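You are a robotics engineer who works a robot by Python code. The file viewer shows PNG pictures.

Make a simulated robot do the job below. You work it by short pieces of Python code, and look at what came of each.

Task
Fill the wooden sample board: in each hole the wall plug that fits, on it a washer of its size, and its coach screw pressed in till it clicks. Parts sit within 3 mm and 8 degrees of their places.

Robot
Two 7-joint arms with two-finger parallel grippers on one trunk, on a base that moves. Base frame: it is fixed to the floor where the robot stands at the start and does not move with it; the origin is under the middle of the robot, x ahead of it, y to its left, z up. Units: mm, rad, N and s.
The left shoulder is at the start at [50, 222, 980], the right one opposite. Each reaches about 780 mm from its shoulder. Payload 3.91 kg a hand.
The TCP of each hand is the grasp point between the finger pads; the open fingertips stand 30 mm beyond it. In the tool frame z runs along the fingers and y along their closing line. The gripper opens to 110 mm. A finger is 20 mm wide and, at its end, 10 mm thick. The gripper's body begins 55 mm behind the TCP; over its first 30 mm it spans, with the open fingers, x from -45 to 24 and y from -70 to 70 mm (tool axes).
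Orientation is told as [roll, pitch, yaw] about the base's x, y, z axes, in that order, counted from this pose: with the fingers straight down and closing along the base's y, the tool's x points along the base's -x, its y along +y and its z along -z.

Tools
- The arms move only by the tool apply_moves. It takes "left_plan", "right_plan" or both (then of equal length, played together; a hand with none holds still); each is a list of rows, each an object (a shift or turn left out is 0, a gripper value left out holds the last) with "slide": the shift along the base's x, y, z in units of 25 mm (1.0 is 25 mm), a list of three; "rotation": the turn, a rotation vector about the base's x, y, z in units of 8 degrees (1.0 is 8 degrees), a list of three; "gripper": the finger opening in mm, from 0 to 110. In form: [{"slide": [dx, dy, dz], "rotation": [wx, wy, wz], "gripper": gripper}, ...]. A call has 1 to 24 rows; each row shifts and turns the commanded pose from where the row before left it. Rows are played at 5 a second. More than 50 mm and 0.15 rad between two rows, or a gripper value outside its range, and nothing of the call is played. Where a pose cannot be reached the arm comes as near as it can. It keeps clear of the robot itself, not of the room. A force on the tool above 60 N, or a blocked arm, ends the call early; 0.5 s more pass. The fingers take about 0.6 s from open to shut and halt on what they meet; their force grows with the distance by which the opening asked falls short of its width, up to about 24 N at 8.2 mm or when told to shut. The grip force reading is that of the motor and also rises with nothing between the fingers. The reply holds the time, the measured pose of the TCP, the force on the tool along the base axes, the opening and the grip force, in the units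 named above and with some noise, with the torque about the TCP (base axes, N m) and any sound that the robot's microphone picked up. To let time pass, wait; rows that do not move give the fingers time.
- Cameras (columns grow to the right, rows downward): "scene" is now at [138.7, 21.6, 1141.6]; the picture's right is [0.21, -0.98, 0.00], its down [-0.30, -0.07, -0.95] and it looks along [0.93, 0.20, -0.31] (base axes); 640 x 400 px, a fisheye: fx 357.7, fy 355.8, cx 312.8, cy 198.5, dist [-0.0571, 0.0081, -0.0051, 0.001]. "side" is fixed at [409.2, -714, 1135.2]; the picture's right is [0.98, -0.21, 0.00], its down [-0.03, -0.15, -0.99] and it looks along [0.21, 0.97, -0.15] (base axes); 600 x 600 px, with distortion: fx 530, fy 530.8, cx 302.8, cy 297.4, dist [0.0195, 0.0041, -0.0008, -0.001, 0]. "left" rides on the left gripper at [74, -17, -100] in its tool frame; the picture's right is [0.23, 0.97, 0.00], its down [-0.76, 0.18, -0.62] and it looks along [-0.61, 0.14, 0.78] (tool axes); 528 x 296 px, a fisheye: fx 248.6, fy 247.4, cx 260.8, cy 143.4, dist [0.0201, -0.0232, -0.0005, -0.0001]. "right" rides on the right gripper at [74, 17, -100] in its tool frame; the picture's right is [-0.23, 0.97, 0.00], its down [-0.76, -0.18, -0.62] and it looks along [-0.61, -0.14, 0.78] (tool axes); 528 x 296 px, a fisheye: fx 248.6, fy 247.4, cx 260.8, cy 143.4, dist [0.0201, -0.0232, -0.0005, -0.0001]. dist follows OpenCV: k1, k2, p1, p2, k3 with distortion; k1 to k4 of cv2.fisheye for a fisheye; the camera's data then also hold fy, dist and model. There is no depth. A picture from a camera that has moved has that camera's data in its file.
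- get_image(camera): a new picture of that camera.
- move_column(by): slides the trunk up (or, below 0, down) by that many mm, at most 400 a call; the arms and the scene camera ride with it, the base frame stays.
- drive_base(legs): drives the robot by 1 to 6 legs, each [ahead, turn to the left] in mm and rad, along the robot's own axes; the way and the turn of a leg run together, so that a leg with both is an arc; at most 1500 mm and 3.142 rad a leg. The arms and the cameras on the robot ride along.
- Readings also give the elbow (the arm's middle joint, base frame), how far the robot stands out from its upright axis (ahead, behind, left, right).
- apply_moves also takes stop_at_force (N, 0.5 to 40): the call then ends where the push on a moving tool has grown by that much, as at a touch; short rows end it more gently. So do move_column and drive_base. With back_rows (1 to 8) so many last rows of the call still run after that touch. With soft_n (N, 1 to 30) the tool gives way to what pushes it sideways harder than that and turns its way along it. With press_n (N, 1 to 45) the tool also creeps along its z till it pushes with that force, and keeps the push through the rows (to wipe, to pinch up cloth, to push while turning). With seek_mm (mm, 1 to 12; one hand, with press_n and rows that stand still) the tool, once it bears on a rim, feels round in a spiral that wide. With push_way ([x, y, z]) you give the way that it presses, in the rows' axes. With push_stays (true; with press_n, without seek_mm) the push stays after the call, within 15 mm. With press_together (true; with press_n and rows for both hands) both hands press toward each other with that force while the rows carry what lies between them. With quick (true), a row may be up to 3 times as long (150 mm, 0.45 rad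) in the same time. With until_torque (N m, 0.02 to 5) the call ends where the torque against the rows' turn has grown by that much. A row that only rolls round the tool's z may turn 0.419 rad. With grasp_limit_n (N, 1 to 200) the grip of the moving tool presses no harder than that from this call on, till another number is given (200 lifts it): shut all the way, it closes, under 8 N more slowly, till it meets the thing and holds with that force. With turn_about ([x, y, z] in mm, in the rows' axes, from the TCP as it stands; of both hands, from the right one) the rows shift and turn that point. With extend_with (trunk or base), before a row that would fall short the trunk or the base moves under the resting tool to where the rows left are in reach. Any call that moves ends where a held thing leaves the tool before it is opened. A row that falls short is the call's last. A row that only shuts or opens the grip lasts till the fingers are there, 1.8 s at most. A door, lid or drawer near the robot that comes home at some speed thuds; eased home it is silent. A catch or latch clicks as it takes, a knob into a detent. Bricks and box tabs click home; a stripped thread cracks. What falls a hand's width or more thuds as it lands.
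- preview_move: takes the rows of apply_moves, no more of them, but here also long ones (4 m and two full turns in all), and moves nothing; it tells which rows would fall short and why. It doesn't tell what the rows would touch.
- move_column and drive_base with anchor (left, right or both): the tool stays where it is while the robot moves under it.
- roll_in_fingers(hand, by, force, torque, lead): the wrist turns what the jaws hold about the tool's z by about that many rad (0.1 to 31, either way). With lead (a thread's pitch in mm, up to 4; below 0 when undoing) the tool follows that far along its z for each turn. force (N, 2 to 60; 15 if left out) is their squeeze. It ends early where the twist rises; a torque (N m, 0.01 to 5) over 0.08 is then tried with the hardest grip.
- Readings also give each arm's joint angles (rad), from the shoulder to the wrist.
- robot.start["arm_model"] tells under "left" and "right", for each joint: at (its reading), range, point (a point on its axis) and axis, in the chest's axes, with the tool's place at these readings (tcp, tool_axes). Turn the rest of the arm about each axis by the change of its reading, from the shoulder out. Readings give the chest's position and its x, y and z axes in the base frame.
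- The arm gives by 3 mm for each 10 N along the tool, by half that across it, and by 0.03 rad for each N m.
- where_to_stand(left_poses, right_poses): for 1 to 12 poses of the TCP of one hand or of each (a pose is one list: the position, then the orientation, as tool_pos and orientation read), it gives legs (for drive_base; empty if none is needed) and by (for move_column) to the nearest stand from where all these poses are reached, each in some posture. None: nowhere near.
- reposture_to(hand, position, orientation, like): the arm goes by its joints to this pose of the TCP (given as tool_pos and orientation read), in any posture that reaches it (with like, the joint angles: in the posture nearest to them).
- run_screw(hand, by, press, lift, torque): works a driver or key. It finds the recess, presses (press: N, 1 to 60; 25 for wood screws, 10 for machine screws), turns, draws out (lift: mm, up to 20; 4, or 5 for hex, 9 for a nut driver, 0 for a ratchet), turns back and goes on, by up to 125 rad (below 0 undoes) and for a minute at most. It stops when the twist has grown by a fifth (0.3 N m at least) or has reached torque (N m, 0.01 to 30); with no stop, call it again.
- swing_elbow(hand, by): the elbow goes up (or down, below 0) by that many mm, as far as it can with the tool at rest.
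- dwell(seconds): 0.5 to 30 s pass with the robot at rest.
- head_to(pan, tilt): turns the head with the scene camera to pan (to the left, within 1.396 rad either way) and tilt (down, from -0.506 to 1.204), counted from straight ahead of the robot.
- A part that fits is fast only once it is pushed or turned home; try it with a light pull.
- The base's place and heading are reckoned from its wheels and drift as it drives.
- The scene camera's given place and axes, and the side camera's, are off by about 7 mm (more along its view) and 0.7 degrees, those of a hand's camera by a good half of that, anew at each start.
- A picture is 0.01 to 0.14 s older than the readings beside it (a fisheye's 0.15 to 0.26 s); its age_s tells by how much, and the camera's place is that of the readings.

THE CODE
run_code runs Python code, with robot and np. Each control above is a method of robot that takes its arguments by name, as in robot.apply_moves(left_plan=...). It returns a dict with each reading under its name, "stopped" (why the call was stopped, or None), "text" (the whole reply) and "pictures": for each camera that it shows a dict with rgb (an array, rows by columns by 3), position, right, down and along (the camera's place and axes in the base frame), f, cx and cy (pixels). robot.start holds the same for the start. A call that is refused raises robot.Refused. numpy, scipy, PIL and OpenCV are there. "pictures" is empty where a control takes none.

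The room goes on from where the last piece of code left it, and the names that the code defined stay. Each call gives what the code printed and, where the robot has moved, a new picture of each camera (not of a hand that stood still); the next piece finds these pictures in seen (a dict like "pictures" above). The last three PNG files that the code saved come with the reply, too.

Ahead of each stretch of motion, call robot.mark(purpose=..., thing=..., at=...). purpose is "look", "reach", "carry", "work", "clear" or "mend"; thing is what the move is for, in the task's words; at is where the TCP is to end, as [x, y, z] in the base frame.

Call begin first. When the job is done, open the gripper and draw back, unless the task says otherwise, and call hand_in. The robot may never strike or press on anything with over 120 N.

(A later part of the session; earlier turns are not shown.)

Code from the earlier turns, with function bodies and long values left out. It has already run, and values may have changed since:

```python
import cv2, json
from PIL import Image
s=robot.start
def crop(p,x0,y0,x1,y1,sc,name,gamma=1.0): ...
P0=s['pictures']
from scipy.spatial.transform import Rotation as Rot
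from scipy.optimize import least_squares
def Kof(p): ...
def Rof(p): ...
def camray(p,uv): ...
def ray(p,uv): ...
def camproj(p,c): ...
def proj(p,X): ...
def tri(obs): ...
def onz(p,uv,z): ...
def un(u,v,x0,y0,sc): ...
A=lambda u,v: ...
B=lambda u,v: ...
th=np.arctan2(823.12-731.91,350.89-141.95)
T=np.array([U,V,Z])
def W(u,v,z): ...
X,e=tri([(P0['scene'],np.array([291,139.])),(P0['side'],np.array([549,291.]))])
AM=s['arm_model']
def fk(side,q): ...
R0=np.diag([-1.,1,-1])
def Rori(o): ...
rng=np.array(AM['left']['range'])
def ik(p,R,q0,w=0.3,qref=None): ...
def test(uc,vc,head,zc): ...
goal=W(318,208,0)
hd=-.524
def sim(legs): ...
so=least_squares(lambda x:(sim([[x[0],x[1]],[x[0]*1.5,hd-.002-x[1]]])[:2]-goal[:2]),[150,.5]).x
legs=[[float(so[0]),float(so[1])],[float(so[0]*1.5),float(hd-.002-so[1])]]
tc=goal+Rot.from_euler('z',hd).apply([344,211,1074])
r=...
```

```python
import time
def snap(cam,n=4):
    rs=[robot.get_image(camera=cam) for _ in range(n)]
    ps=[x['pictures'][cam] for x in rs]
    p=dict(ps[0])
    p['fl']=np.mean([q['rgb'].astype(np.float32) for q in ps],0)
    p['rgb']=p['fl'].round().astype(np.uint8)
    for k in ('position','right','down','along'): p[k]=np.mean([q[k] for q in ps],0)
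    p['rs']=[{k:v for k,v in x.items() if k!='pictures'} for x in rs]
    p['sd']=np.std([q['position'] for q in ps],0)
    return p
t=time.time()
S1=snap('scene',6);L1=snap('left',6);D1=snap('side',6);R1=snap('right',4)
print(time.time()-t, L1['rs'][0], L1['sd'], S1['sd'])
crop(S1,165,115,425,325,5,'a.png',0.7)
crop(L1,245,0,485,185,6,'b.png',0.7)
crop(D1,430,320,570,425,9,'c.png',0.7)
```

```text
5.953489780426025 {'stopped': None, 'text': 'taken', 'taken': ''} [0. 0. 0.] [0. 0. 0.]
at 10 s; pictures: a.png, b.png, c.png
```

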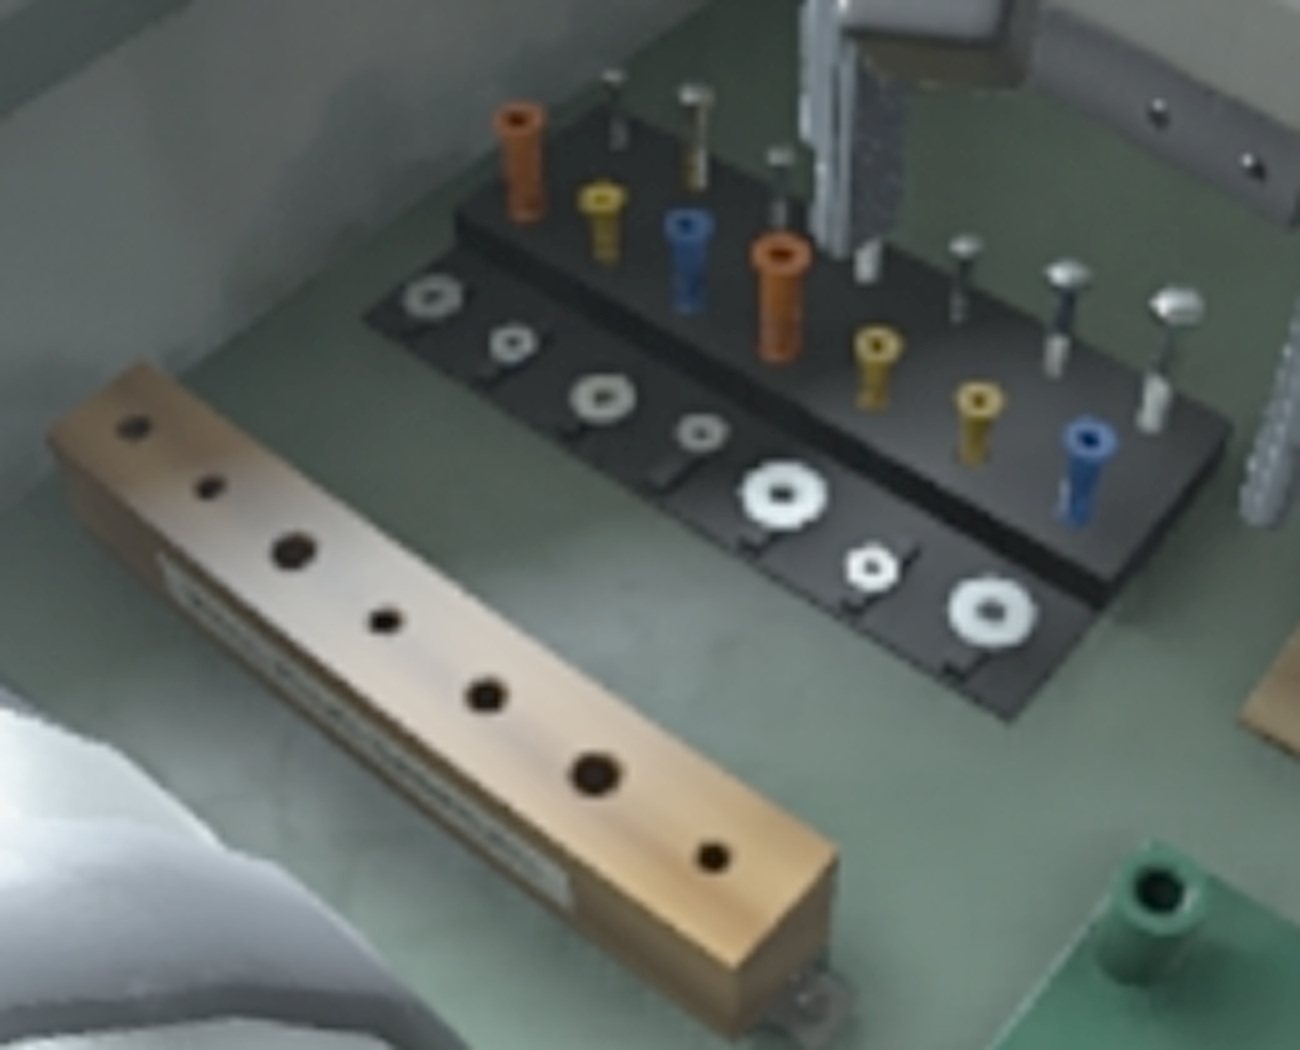

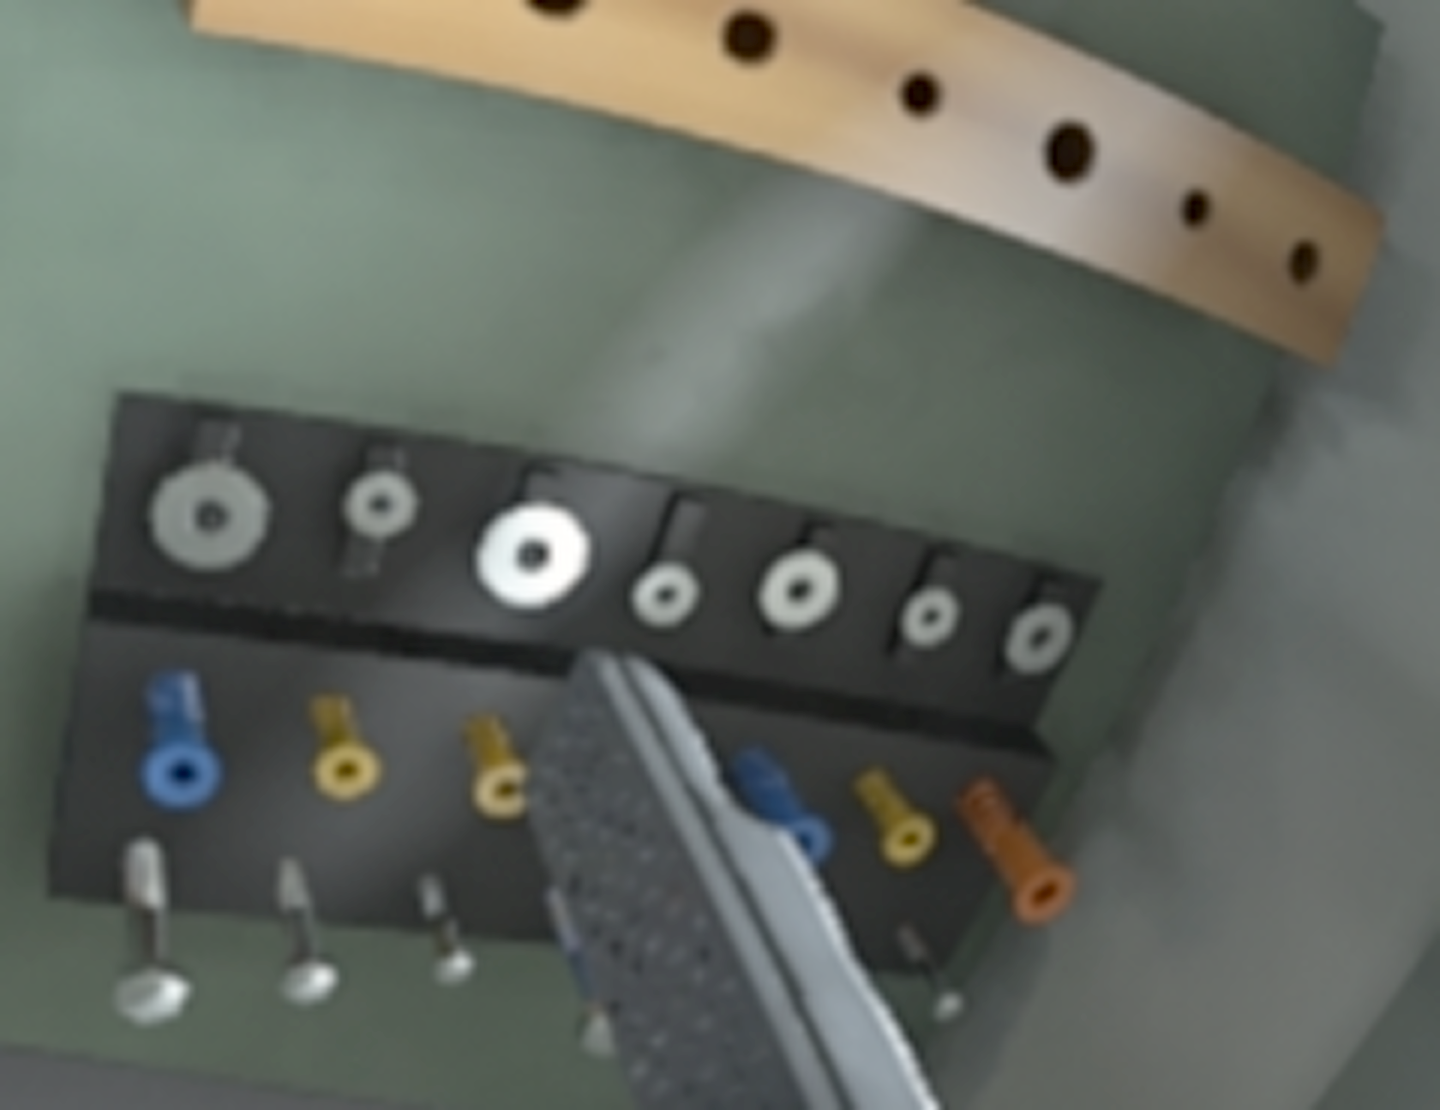

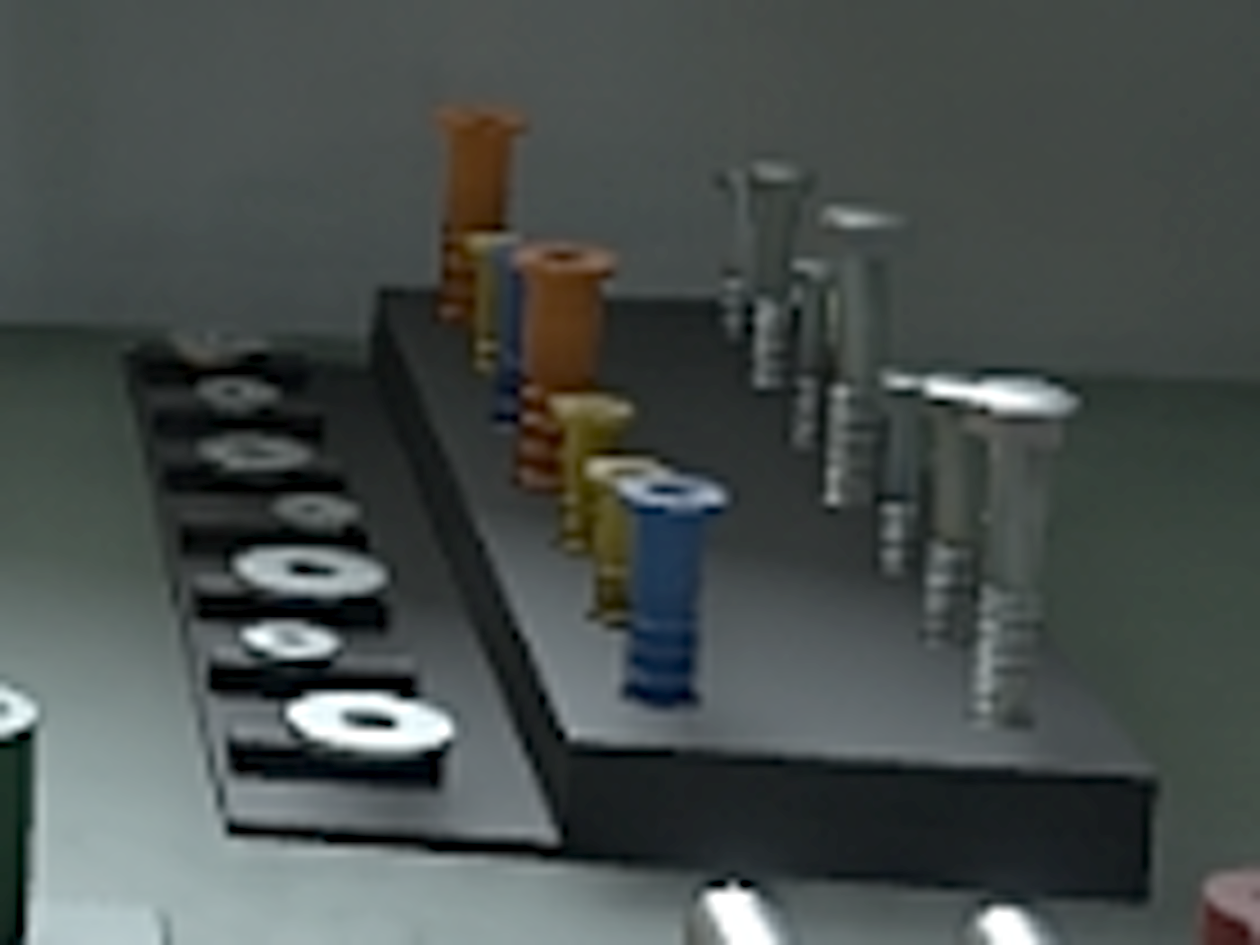

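```python
HS='SLMSLSM';PS='MSSLMSL';WS='LSLSMSM';SS='LMSLSMS'
a=lambda u,v:un(u,v,165,115,5);b=lambda u,v:un(u,v,245,0,6);c=lambda u,v:un(u,v,430,320,9)
S1['cam']='scene';L1['cam']='left';D1['cam']='side'
OBS=[]
def add(p,f,pre,lst,sig):
    for i,x in enumerate(lst):
        if x: OBS.append((p,f'{pre}{i+1}',f(*x),sig))
add(S1,a,'h',[(713,857),(595,775),(486,695),(385,621),(293,552),(209,487),(134,428)],.3)
add(S1,a,'w',[(991,610),(872,567),(783,494),(701,433),(603,397),(513,342),(433,297)],.3)
add(S1,a,'p',[(1090,439),(980,400),(877,345),(781,254),(688,224),(602,197),(519,119)],.3)
add(S1,a,'s',[(1178,305),(1068,273),(966,246),None,(781,156),(696,94),(615,76)],.5)
add(L1,b,'h',[None,None,(749,37),(920,94),(1070,152),(1196,209),(1303,262)],.3)
add(L1,b,'w',[(210,516),(380,504),(533,555),(665,594),(799,589),(930,616),(1039,637)],.3)
add(L1,b,'p',[(182,773),(347,769),(506,789),None,None,(908,838),(1044,892)],.3)
add(L1,b,'s',[(152,996),(309,982),(453,966),None,None,None,(948,1005)],.5)
add(D1,c,'w',[(370,718),(291,636),(311,569),(316,509),(256,451),(236,391),None],.3)
add(D1,c,'p',[(672,490),(629,470),(591,406),(565,256),None,None,(481,117)],.3)
add(D1,c,'s',[(1022,398),None,None,(863,221),None,(774,178),None],.5)
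add(D1,B,'h',[(194,299),(201,263),(208,231),(215,201),(220,174),(225,149),(230,125)],.3)
def corr(p,c):
    q=dict(p);R=Rof(p);q['position']=p['position']+R@c[:3];R=R@Rot.from_rotvec(c[3:6]).as_matrix()
    q['right'],q['down'],q['along']=R.T;return q
CAL={k:np.zeros(6) for k in('left','scene','side')}
PRI={'left':np.r_[2,2,3,[.005]*3],'scene':np.r_[4,4,6,[.008]*3],'side':np.r_[8,8,8,[.012]*3]}
PT={}
def ba():
    names=sorted({o[1] for o in OBS});cams=list(CAL)
    for n in names:
        if n not in PT:
            ob=[(corr(o[0],CAL[o[0]['cam']]),o[2]) for o in OBS if o[1]==n]
            PT[n]=T@(tri(ob)[0] if len(ob)>1 else onz(*ob[0],878)[0])
    ix={n:i for i,n in enumerate(names)};grp={}
    for o in OBS: grp.setdefault(id(o[0]),[]).append(o)
    X0=np.array([PT[n] for n in names])
    def f(x):
        C=dict(zip(cams,x[:18].reshape(3,6)));X=x[18:].reshape(-1,3);res=[C[k]/PRI[k] for k in cams]+[((X-X0)/50).ravel()]
        for g in grp.values():
            p=corr(g[0][0],C[g[0][0]['cam']])
            res.append(((proj(p,X[[ix[o[1]] for o in g]]@T)-[o[2] for o in g])/np.array([o[3] for o in g])[:,None]).ravel())
        return np.concatenate(res)
    r=least_squares(f,np.r_[np.concatenate([CAL[k] for k in cams]),X0.ravel()],x_scale='jac',loss='soft_l1',f_scale=2)
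    for k,cc in zip(cams,r.x[:18].reshape(3,6)): CAL[k]=cc;print(k,cc[:3],np.degrees(cc[3:]))
    for n,X in zip(names,r.x[18:].reshape(-1,3)): PT[n]=X
    print('rms',np.sqrt(np.mean(r.fun**2)))
ba()
for n in PT: print(n,PT[n])
print(T@np.array([776.8,73.6,1072.4]))
crop(L1,110,55,210,165,9,'a.png',0.8);crop(L1,310,95,410,205,9,'b.png',0.7)
crop(S1,120,0,470,230,4,'c.png',0.7)
```

```text
left [-1.55  0.85 -2.2 ] [-0.21  0.39 -0.03]
scene [-3.27  0.36  0.96] [-1.08  0.34 -0.08]
side [-0.72  3.45 10.88] [-0.25  0.36  0.27]
rms 0.40922687474855207
h1 [616.3  419.71 859.1 ]
h2 [616.42 464.79 859.2 ]
h3 [617.05 510.29 859.  ]
h4 [617.39 555.41 858.95]
h5 [617.6  600.81 858.73]
h6 [618.01 646.07 858.52]
h7 [618.29 690.52 858.79]
p1 [823.2  417.8  863.06]
p2 [823.35 462.89 853.17]
p3 [823.63 508.38 853.04]
p4 [824.11 553.64 872.59]
p5 [820.   595.16 867.79]
p6 [822.56 641.77 855.34]
p7 [824.98 689.07 872.05]
s1 [882.39 418.13 883.92]
s2 [877.33 461.24 878.54]
s3 [873.95 503.54 870.61]
s4 [895.53 612.18 868.99]
s5 [876.6  593.38 867.02]
s6 [882.99 642.85 871.22]
s7 [877.55 682.39 867.03]
w1 [772.35 420.01 815.13]
w2 [762.23 464.4  815.43]
w3 [770.76 510.68 814.65]
w4 [776.16 553.66 814.43]
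w5 [767.33 595.57 814.28]
w6 [767.47 644.16 814.52]
w7 [766.48 689.03 814.76]
[ 682.48  378.23 1072.4 ]
at 10 s; pictures: a.png, b.png, c.png
```

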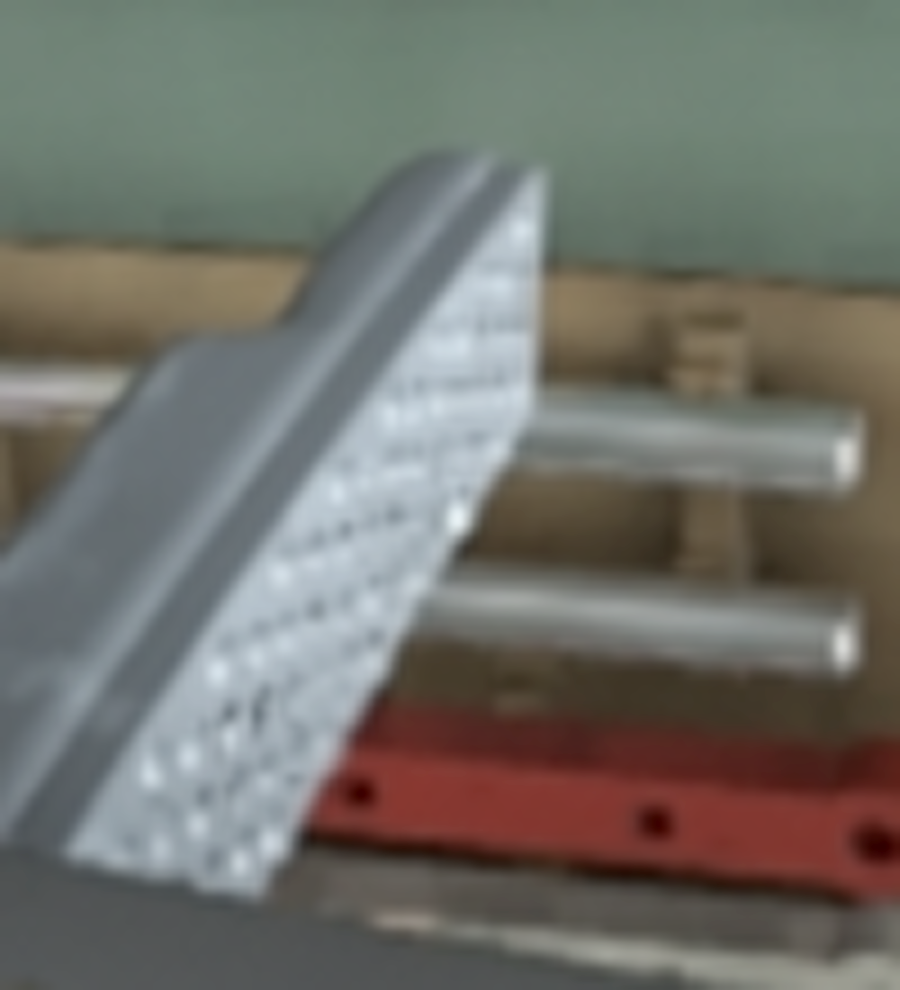

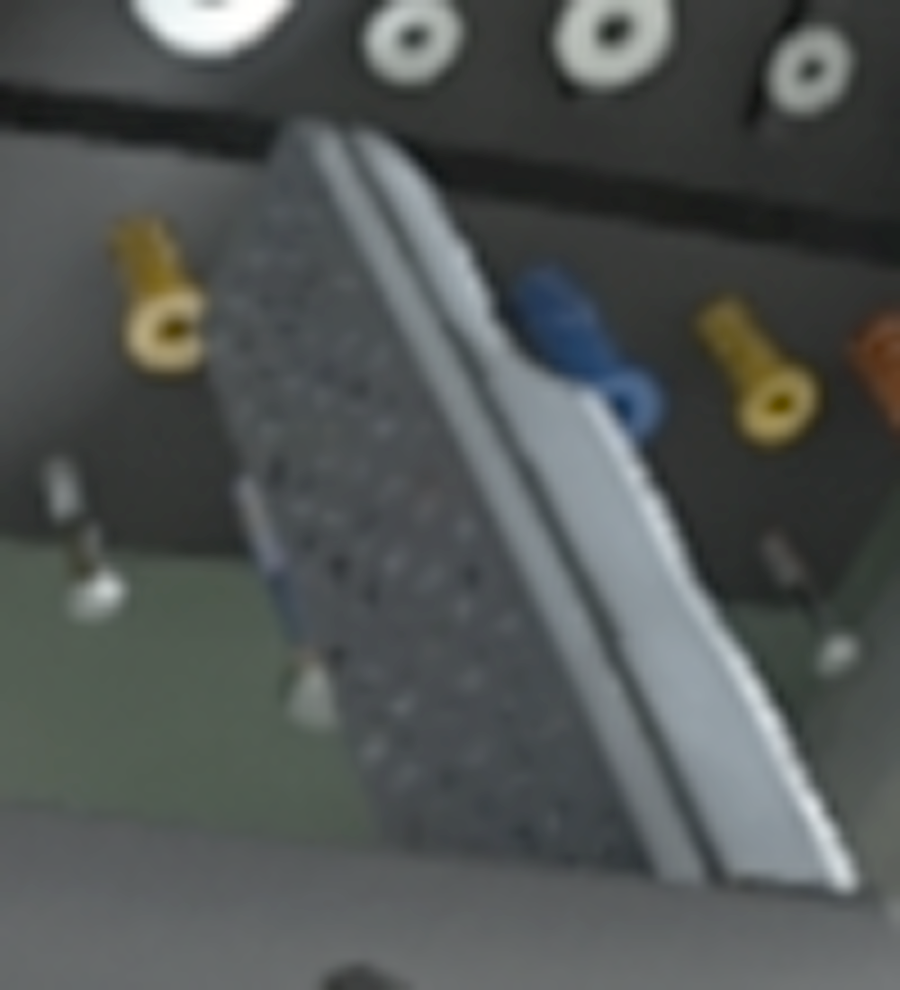

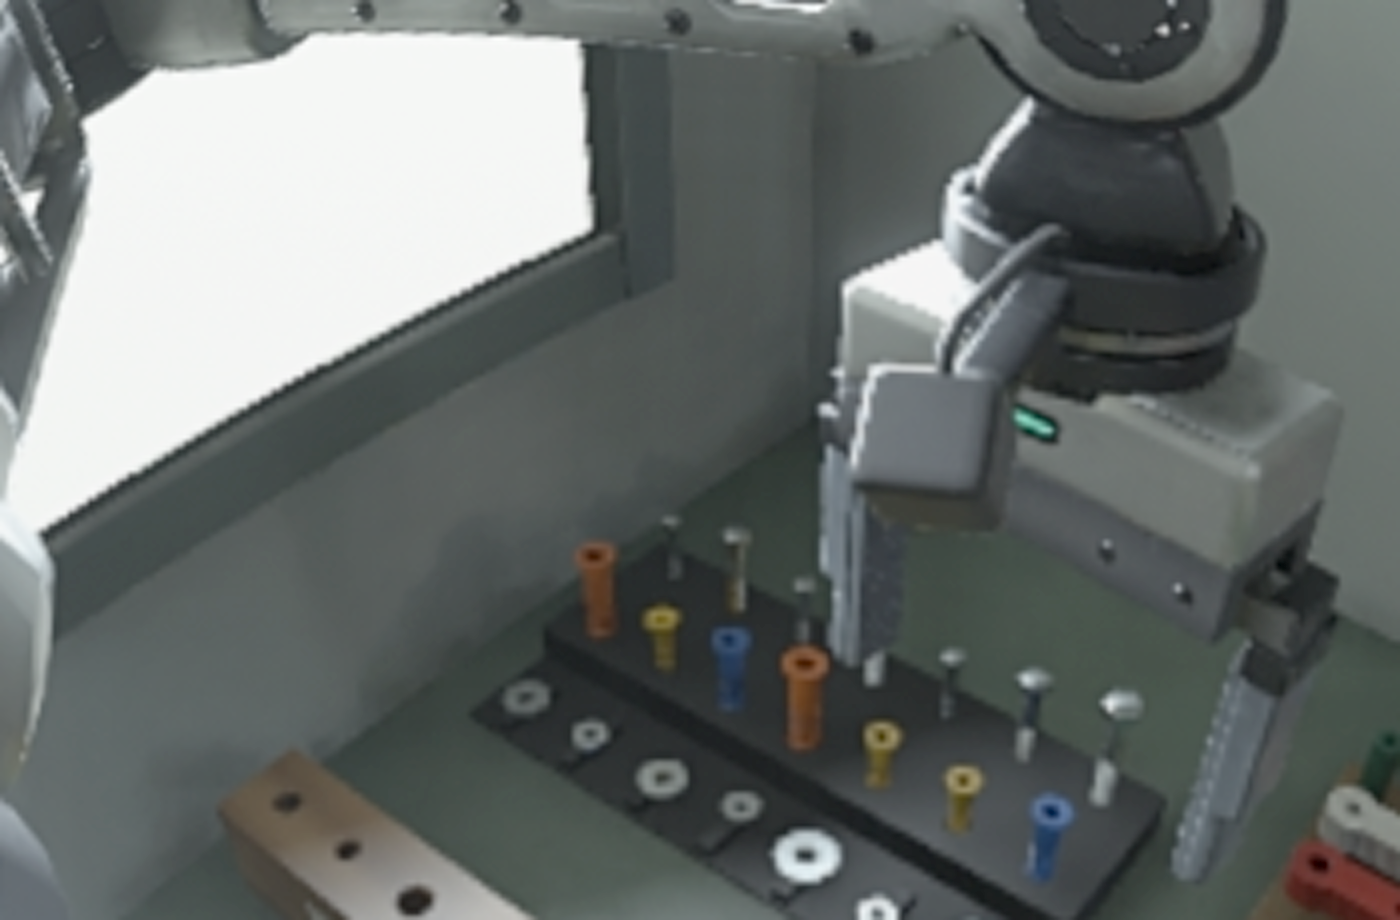

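```python
def mount(p,r):
    Rt=Rori(r['left_orientation']);return Rt.T@(p['position']-r['left_tool_pos']),Rt.T@Rof(p)
np.set_printoptions(precision=4)
print(mount(P0['left'],s));print(mount(L1,r));print(r['left_tool_pos'],r['left_orientation'],L1['position'],seen['left']['position'],r['pictures'].keys(),[r['pictures'][k]['position'] for k in r['pictures']])
np.set_printoptions(precision=2)
def topview(p,u0,u1,v0,v1,z,sc,key='rgb'):
    us=u1-(np.arange(int((u1-u0)*sc))+.5)/sc;vs=v1-(np.arange(int((v1-v0)*sc))+.5)/sc
    uu,vv=np.meshgrid(us,vs,indexing='ij');X=np.c_[uu.ravel(),vv.ravel(),np.full(uu.size,z)]@T
    m=proj(p,X).reshape(*uu.shape,2).astype(np.float32)
    return cv2.remap(p[key],m[...,0],m[...,1],cv2.INTER_CUBIC)
C=lambda p:corr(p,CAL[p['cam']])
Image.fromarray(np.vstack([topview(C(S1),580,650,370,740,859,4),topview(C(L1),580,650,370,740,859,4),topview(C(S1),735,805,370,740,815,4),topview(C(L1),735,805,370,740,815,4)])).save('a.png')
fa=lambda u,v:un(u,v,110,55,9);fb=lambda u,v:un(u,v,310,95,9)
Rt=Rori(r['left_orientation']);tp=np.array(r['left_tool_pos'])
for X,uv in [((10,-55,30),fa(545,165)),((-10,-55,30),fa(537,405)),((10,55,30),fb(292,120)),((-10,55,30),fb(197,310))]:
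    print(X,uv,proj(L1,tp+Rt@X),Rt.T@(onz(L1,uv,tp[2]-30)[0]-tp),Rt.T@(onz(C(L1),uv,tp[2]-30)[0]-tp))
cc=lambda u,v:un(u,v,120,0,4)
print('table left edge',onz(C(S1),[cc(815,425),cc(560,580),cc(330,755)],800)@T.T, onz(C(L1),[b(1383,25),b(1270,400),b(1120,740)],800)@T.T)
X,e=tri([(C(S1),cc(675,278)),(C(D1),np.array([549,291.]))]);print('window',T@X,e)
X,e=tri([(C(S1),cc(594,228)),(C(D1),np.array([530,271.]))]);print('window',T@X,e)
```

```text
(array([ 73.8531, -17.8766, -99.3468]), array([[ 0.2249, -0.7627, -0.6064],
       [ 0.9744,  0.1748,  0.1415],
       [-0.0019, -0.6227,  0.7824]]))
(array([  73.7003,  -16.6207, -100.3834]), array([[ 0.2274, -0.7618, -0.6066],
       [ 0.9738,  0.1788,  0.1406],
       [ 0.0014, -0.6227,  0.7825]]))
[776.9, 73.7, 1072.7] [-0.001, 0.0, -0.523] [ 704.8   96.2 1173.1] [ 704.8   96.2 1173.1] dict_keys([]) []
(10, -55, 30) [170.11  72.89] [[171.99  75.82]] [ 11.67 -56.28  30.06] [ 10.48 -57.57  30.06]
(-10, -55, 30) [169.22  99.56] [[170.69 104.67]] [ -6.5  -56.09  30.06] [ -8.02 -57.3   30.06]
(10, 55, 30) [342.   107.89] [[348.17 112.26]] [11.93 49.63 29.95] [10.95 50.42 29.95]
(-10, 55, 30) [331.44 129.  ] [[336.19 136.59]] [-4.91 49.2  29.95] [-6.27 50.08 29.95]
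table left edge [[1089.57  744.26  800.  ]
 [ 860.66  758.78  800.  ]
 [ 680.35  754.54  800.  ]] [[532.19 754.74 800.  ]
 [668.97 758.34 800.  ]
 [805.49 761.24 800.  ]]
window [968.17 756.4  956.14] [array([-0.,  0.]), array([ 0., -0.])]
window [931.46 781.17 996.37] [array([ 0.1, -0.2]), array([-0.2,  0.2])]
at 10 s; pictures: a.png
```

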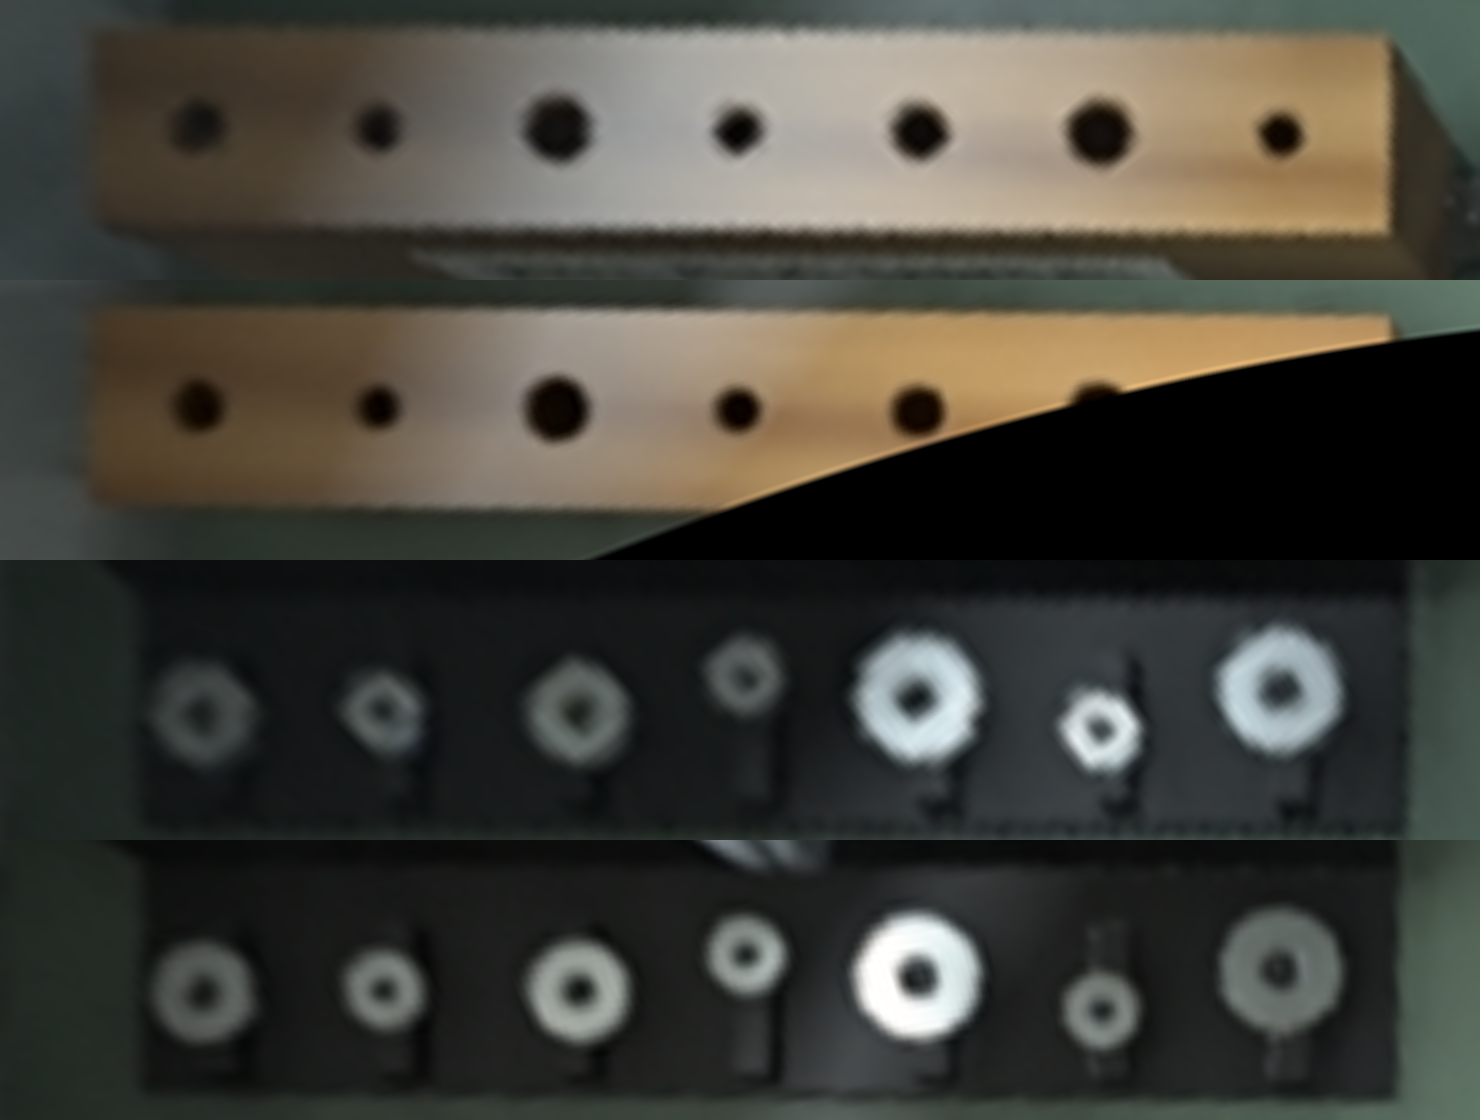

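```python
def intool(p,r):
    Rt=Rori(r['left_orientation']);q=dict(p);q['position']=Rt.T@(p['position']-r['left_tool_pos'])
    for k in('right','down','along'): q[k]=Rt.T@p[k]
    return q
S0=dict(P0['scene']);S0['cam']='scene'
tS0=intool(C(S0),s);tS1=intool(C(S1),r);tL=intool(C(L1),r);tD=intool(C(D1),r)
print(onz(tL,np.array([(240,368),(1020,487)])/2.5,-55))
def onx(p,uv,x):
    d=ray(p,uv); t=(x-p['position'][0])/d[:,0]; return p['position']+d*t[:,None]
print(onx(tL,np.array([(240,368),(1020,487),(170,497),(1065,600),(90,690)])/2.5,24))
print(onx(tS0,np.array([(145,198),(352,165),(147,235),(145,135),(355,88)])/2,24))
print(onx(tS1,[cc(843,288),cc(1255,470),cc(1240,567),cc(1215,640)],24))
def draw(p,pts,box,sc,name=None,gamma=.7,lines=()):
    x0,y0,x1,y1=box
    im=cv2.resize(p['rgb'][y0:y1,x0:x1],None,fx=sc,fy=sc,interpolation=cv2.INTER_CUBIC)
    im=(255*(im/255.)**gamma).astype(np.uint8)
    g=lambda X:((proj(p,X)-[x0,y0]+.5)*sc-.5)
    if len(pts):
        for q in g(pts): cv2.circle(im,tuple(q.round().astype(int).tolist()),2,(255,0,0),-1)
    for l in lines: cv2.polylines(im,[(g(l)*16).round().astype(np.int32)],False,(255,0,255),1,cv2.LINE_AA,4)
    if name: Image.fromarray(im).save(name)
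    return im
rect=lambda z,w:[(24,-w,z),(24,w,z),(-24,w,z),(-24,-w,z),(24,-w,z)]
fp=[(x,y,30) for x in(-10,10) for y in(-55,55,-65,65)]
draw(tS0,fp,(30,0,260,250),4,'a.png',lines=[rect(-55,60),rect(-110,60)])
draw(tS1,fp,(300,0,480,235),5,'b.png',lines=[rect(-55,60),rect(-110,60)])
draw(tD,fp,(350,90,570,310),5,'c.png',lines=[rect(-55,60),rect(-110,60)]);
```

```text
[[ 24.57 -55.57 -55.  ]
 [ 26.19  46.33 -55.  ]]
[[ 24.   -56.   -54.45]
 [ 24.    49.28 -52.82]
 [ 24.   -54.79 -74.1 ]
 [ 24.    48.23 -72.64]
 [ 24.   -54.01 -96.04]]
[[ 24.    37.8  -68.99]
 [ 24.   -64.61 -69.6 ]
 [ 24.    38.08 -54.49]
 [ 24.    36.52 -93.65]
 [ 24.   -66.   -93.41]]
[[ 24.    47.86 -95.92]
 [ 24.   -58.78 -98.38]
 [ 24.   -60.73 -75.6 ]
 [ 24.   -59.53 -55.34]]
at 10 s; pictures: a.png, b.png, c.png
```

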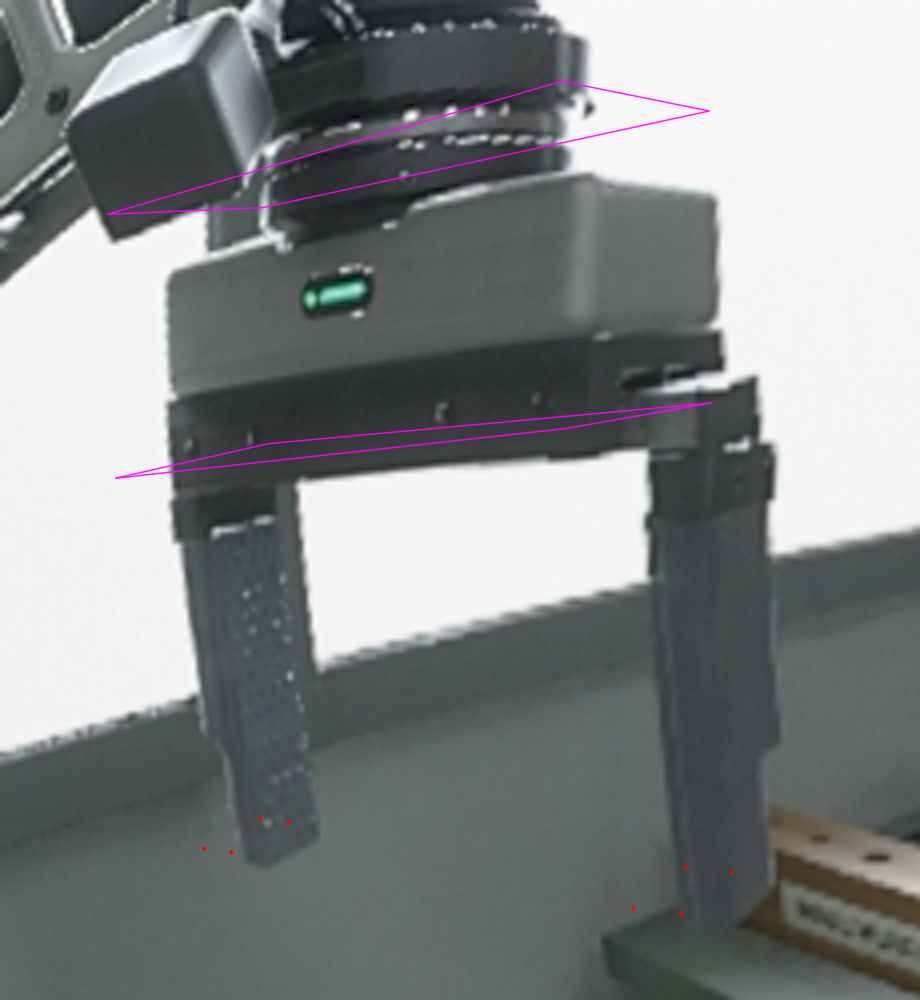

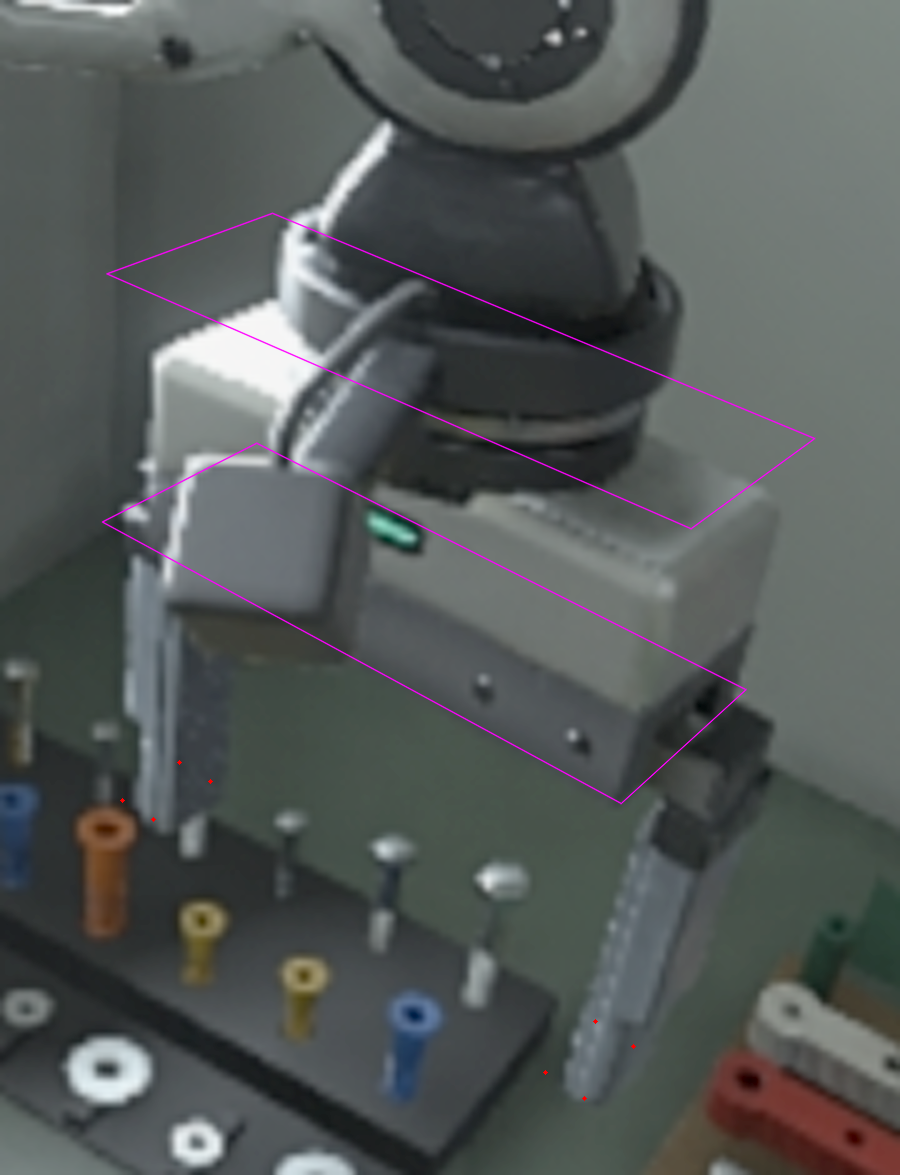

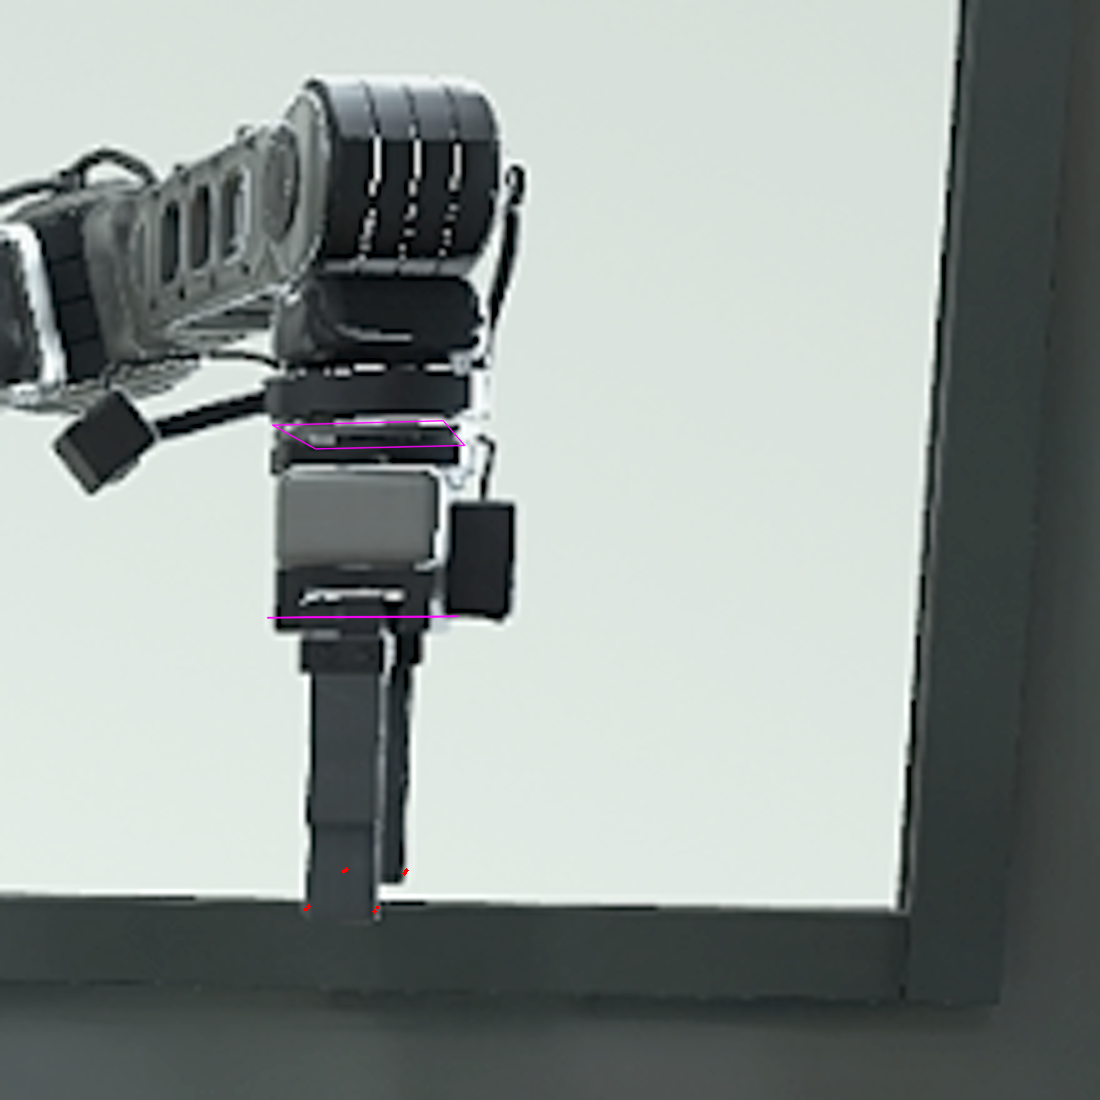

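```python
MP=np.array([73.9,-17.3,-100.4])
Rt0=np.array(AM['left']['tool_axes']).T
MR=Rt0.T@Rof(P0['left']);u_,_,v_=np.linalg.svd(MR);MR=u_@v_
def toolpose(p):
    Rt=Rof(p)@MR.T;return p['position']-Rt@MP,Rt
KN=[]
def addk(p,pl,X,uv,sig):
    t,Rt=toolpose(pl);KN.append((p,t+Rt@np.array(X,float),np.array(uv),sig))
for X,uv in [((9,-55,30),fa(545,165)),((-9,-55,30),fa(537,405)),((9,55,30),fb(292,120)),((-9,55,30),fb(197,310))]: addk(L1,L1,X,uv,.6)
addk(D1,L1,(0,-60,30),un(344,918,350,90,5),.4);addk(D1,L1,(-10,60,30),un(405,882,350,90,5),.5)
addk(S1,L1,(10,-60,30),un(583,1103,300,0,5),1);addk(S1,L1,(10,60,30),un(152,830,300,0,5),1.5)
def ba(show=True):
    names=sorted({o[1] for o in OBS});cams=list(CAL)
    ix={n:i for i,n in enumerate(names)};grp={}
    for o in OBS: grp.setdefault(id(o[0]),[]).append(o)
    G=[(g[0][0],[ix[o[1]] for o in g],np.array([o[2] for o in g]),np.array([o[3] for o in g])[:,None]) for g in grp.values()]
    X0=np.array([PT[n] for n in names]);n3=X0.size
    JS=np.r_[.25,.25,.25,.0006,.0006,.0006]
    def f(x):
        Cc=dict(zip(cams,x[:18].reshape(3,6)));X=x[18:18+n3].reshape(-1,3);J=x[18+n3:].reshape(-1,6)
        res=[Cc[k]/PRI[k] for k in cams]+[((X-X0)/30).ravel(),(J/JS).ravel()]
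        for (p,ii,uv,sg),j in zip(G,J):
            res.append(((proj(corr(p,Cc[p['cam']]+j),X[ii]@T)-uv)/sg).ravel())
        for p,Xk,uv,sg in KN: res.append((proj(corr(p,Cc[p['cam']]),Xk)[0]-uv)/sg)
        return np.concatenate(res)
    r=least_squares(f,np.r_[np.concatenate([CAL[k] for k in cams]),X0.ravel(),np.zeros(6*len(G))],x_scale='jac',loss='soft_l1',f_scale=2,max_nfev=15)
    for k,cc in zip(cams,r.x[:18].reshape(3,6)): CAL[k]=cc;print(k,cc[:3],np.degrees(cc[3:]))
    for n,X in zip(names,r.x[18:18+n3].reshape(-1,3)): PT[n]=X
    print('rms',np.sqrt(np.mean(r.fun**2)),'jit',r.x[18+n3:].reshape(-1,6)[:,:3].round(2).tolist(),'kn',r.fun[-2*len(KN):])
    if show:
        for n in names: print(n,PT[n],sum(o[1]==n for o in OBS))
OBS=[o for o in OBS if not(o[1]=='s4')];PT['s4']=np.array([883,553.5,884.]);PT['p5']=np.array([824,598.5,863.])
ba(False);print(PT['p1'],PT['h3'])
RD=Rori([0,0,-th])
LOG=[]
def now():
    p=robot.get_image(camera='left')['pictures']['left'];t,Rt=toolpose(p);return T@t,Rt
def rep(r):
    t,Rt=now();LOG.append((r,t,Rt))
    ex={k:v for k,v in r.items() if k not in s and k!='pictures'}
    print(f"t={r['time']} tcp",t,'read',T@r['left_tool_pos'],'rot',np.degrees(T@Rot.from_matrix(Rt@RD.T).as_rotvec()),'F',T@r['left_force'],'M',T@r['left_torque'],'w',r['left_grip_width'],r['left_grip_force'],'elb',(T@r['left_elbow']).round(),'ch',r['chest position'][2],'STOP:' if r['stopped'] else '',r['stopped'] or '',ex or '')
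    return r
def mkpath(pts,vmax=36,rad=25,acc=14):
    pts=[np.array(p,float) for p in pts];out=[pts[0]]
    for i in range(1,len(pts)-1):
        a_,b_,c_=pts[i-1:i+2];la=np.linalg.norm(b_-a_);lc=np.linalg.norm(c_-b_)
        d=min(rad,la*(.9 if i==1 else .5),lc*(.9 if i==len(pts)-2 else .5));p0=b_+(a_-b_)/max(la,1e-6)*d;p1=b_+(c_-b_)/max(lc,1e-6)*d
        out+=[(1-t)**2*p0+2*t*(1-t)*b_+t*t*p1 for t in np.linspace(0,1,12)]
    out=np.array(out+[pts[-1]]);sl=np.r_[0,np.cumsum(np.linalg.norm(np.diff(out,axis=0),axis=1))];L=sl[-1]
    n=1
    while True:
        st=np.minimum(vmax,acc*np.minimum(np.arange(n)+.7,np.arange(n)[::-1]+.5))
        if st.sum()>=L: break
        n+=1
    ss=np.r_[0,np.cumsum(st)]*L/st.sum()
    return np.c_[[np.interp(ss,sl,out[:,k]) for k in range(3)]].T
def rows_to(wps,grip=None,R=None,grip_from=0,turn=True,**kw):
    t,Rt=now();P=mkpath([t]+list(wps),**kw);d=np.diff(P,axis=0)@T;n=len(d)
    rv=Rot.from_matrix((RD if R is None else R)@Rt.T).as_rotvec()*turn
    rows=[{'slide':(x/25).tolist(),'rotation':(rv/n/np.radians(8)).tolist()} for x in d]
    if grip is not None: rows[min(grip_from,n-1)]['gripper']=float(grip)
    return rows
def mark(purpose,thing,at): robot.mark(purpose=purpose,thing=thing,at=(np.array(at,float)@T).round(1).tolist())
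def mv(rows,**kw): return rep(robot.apply_moves(left_plan=rows,**kw))
def hs(n=3,cam='left'):
    p=snap(cam,n);p['cam']=cam;return p
tgt=PT['p1']+[0,0,30+25]
mark('reach','blue wall plug',PT['p1']+[0,0,26])
r=mv(rows_to([tgt+[-15,-4,50],tgt],grip=32))
L2=hs(4)
draw(C(L2),np.array(list(PT.values()))@T,(130,0,480,200),4,'a.png');
```

```text
left [ 1.08  3.33 -3.38] [-0.3   0.64  0.23]
scene [-6.79 -2.14  0.3 ] [-0.82  0.35  0.04]
side [-3.1   2.44 14.33] [-0.15  0.56  0.03]
rms 0.3590223614217164 jit [[0.04, 0.03, -0.02], [0.04, -0.0, -0.02], [0.02, 0.01, 0.01]] kn [ 0.22  0.56 -0.31 -1.36 -0.27  0.04  0.2   0.95 -0.36  0.02  0.19 -0.14 -1.07 -0.43 -0.22 -0.39]
[824.31 422.49 866.15] [618.22 515.68 861.44]
t=12.4 tcp [823.33 421.62 921.06] read [822.91 421.97 920.6 ] rot [ 0.04 -0.11 -0.05] F [ 1.29 -0.96  0.  ] M [-0.01  0.01  0.01] w 31.7 0.2 elb [ 622.  610. 1202.] ch 1201.7   {"left joints allow a turn about the tool's z of": [3.84, -2.094]}
at 12 s; pictures: scene, left, side, a.png
```

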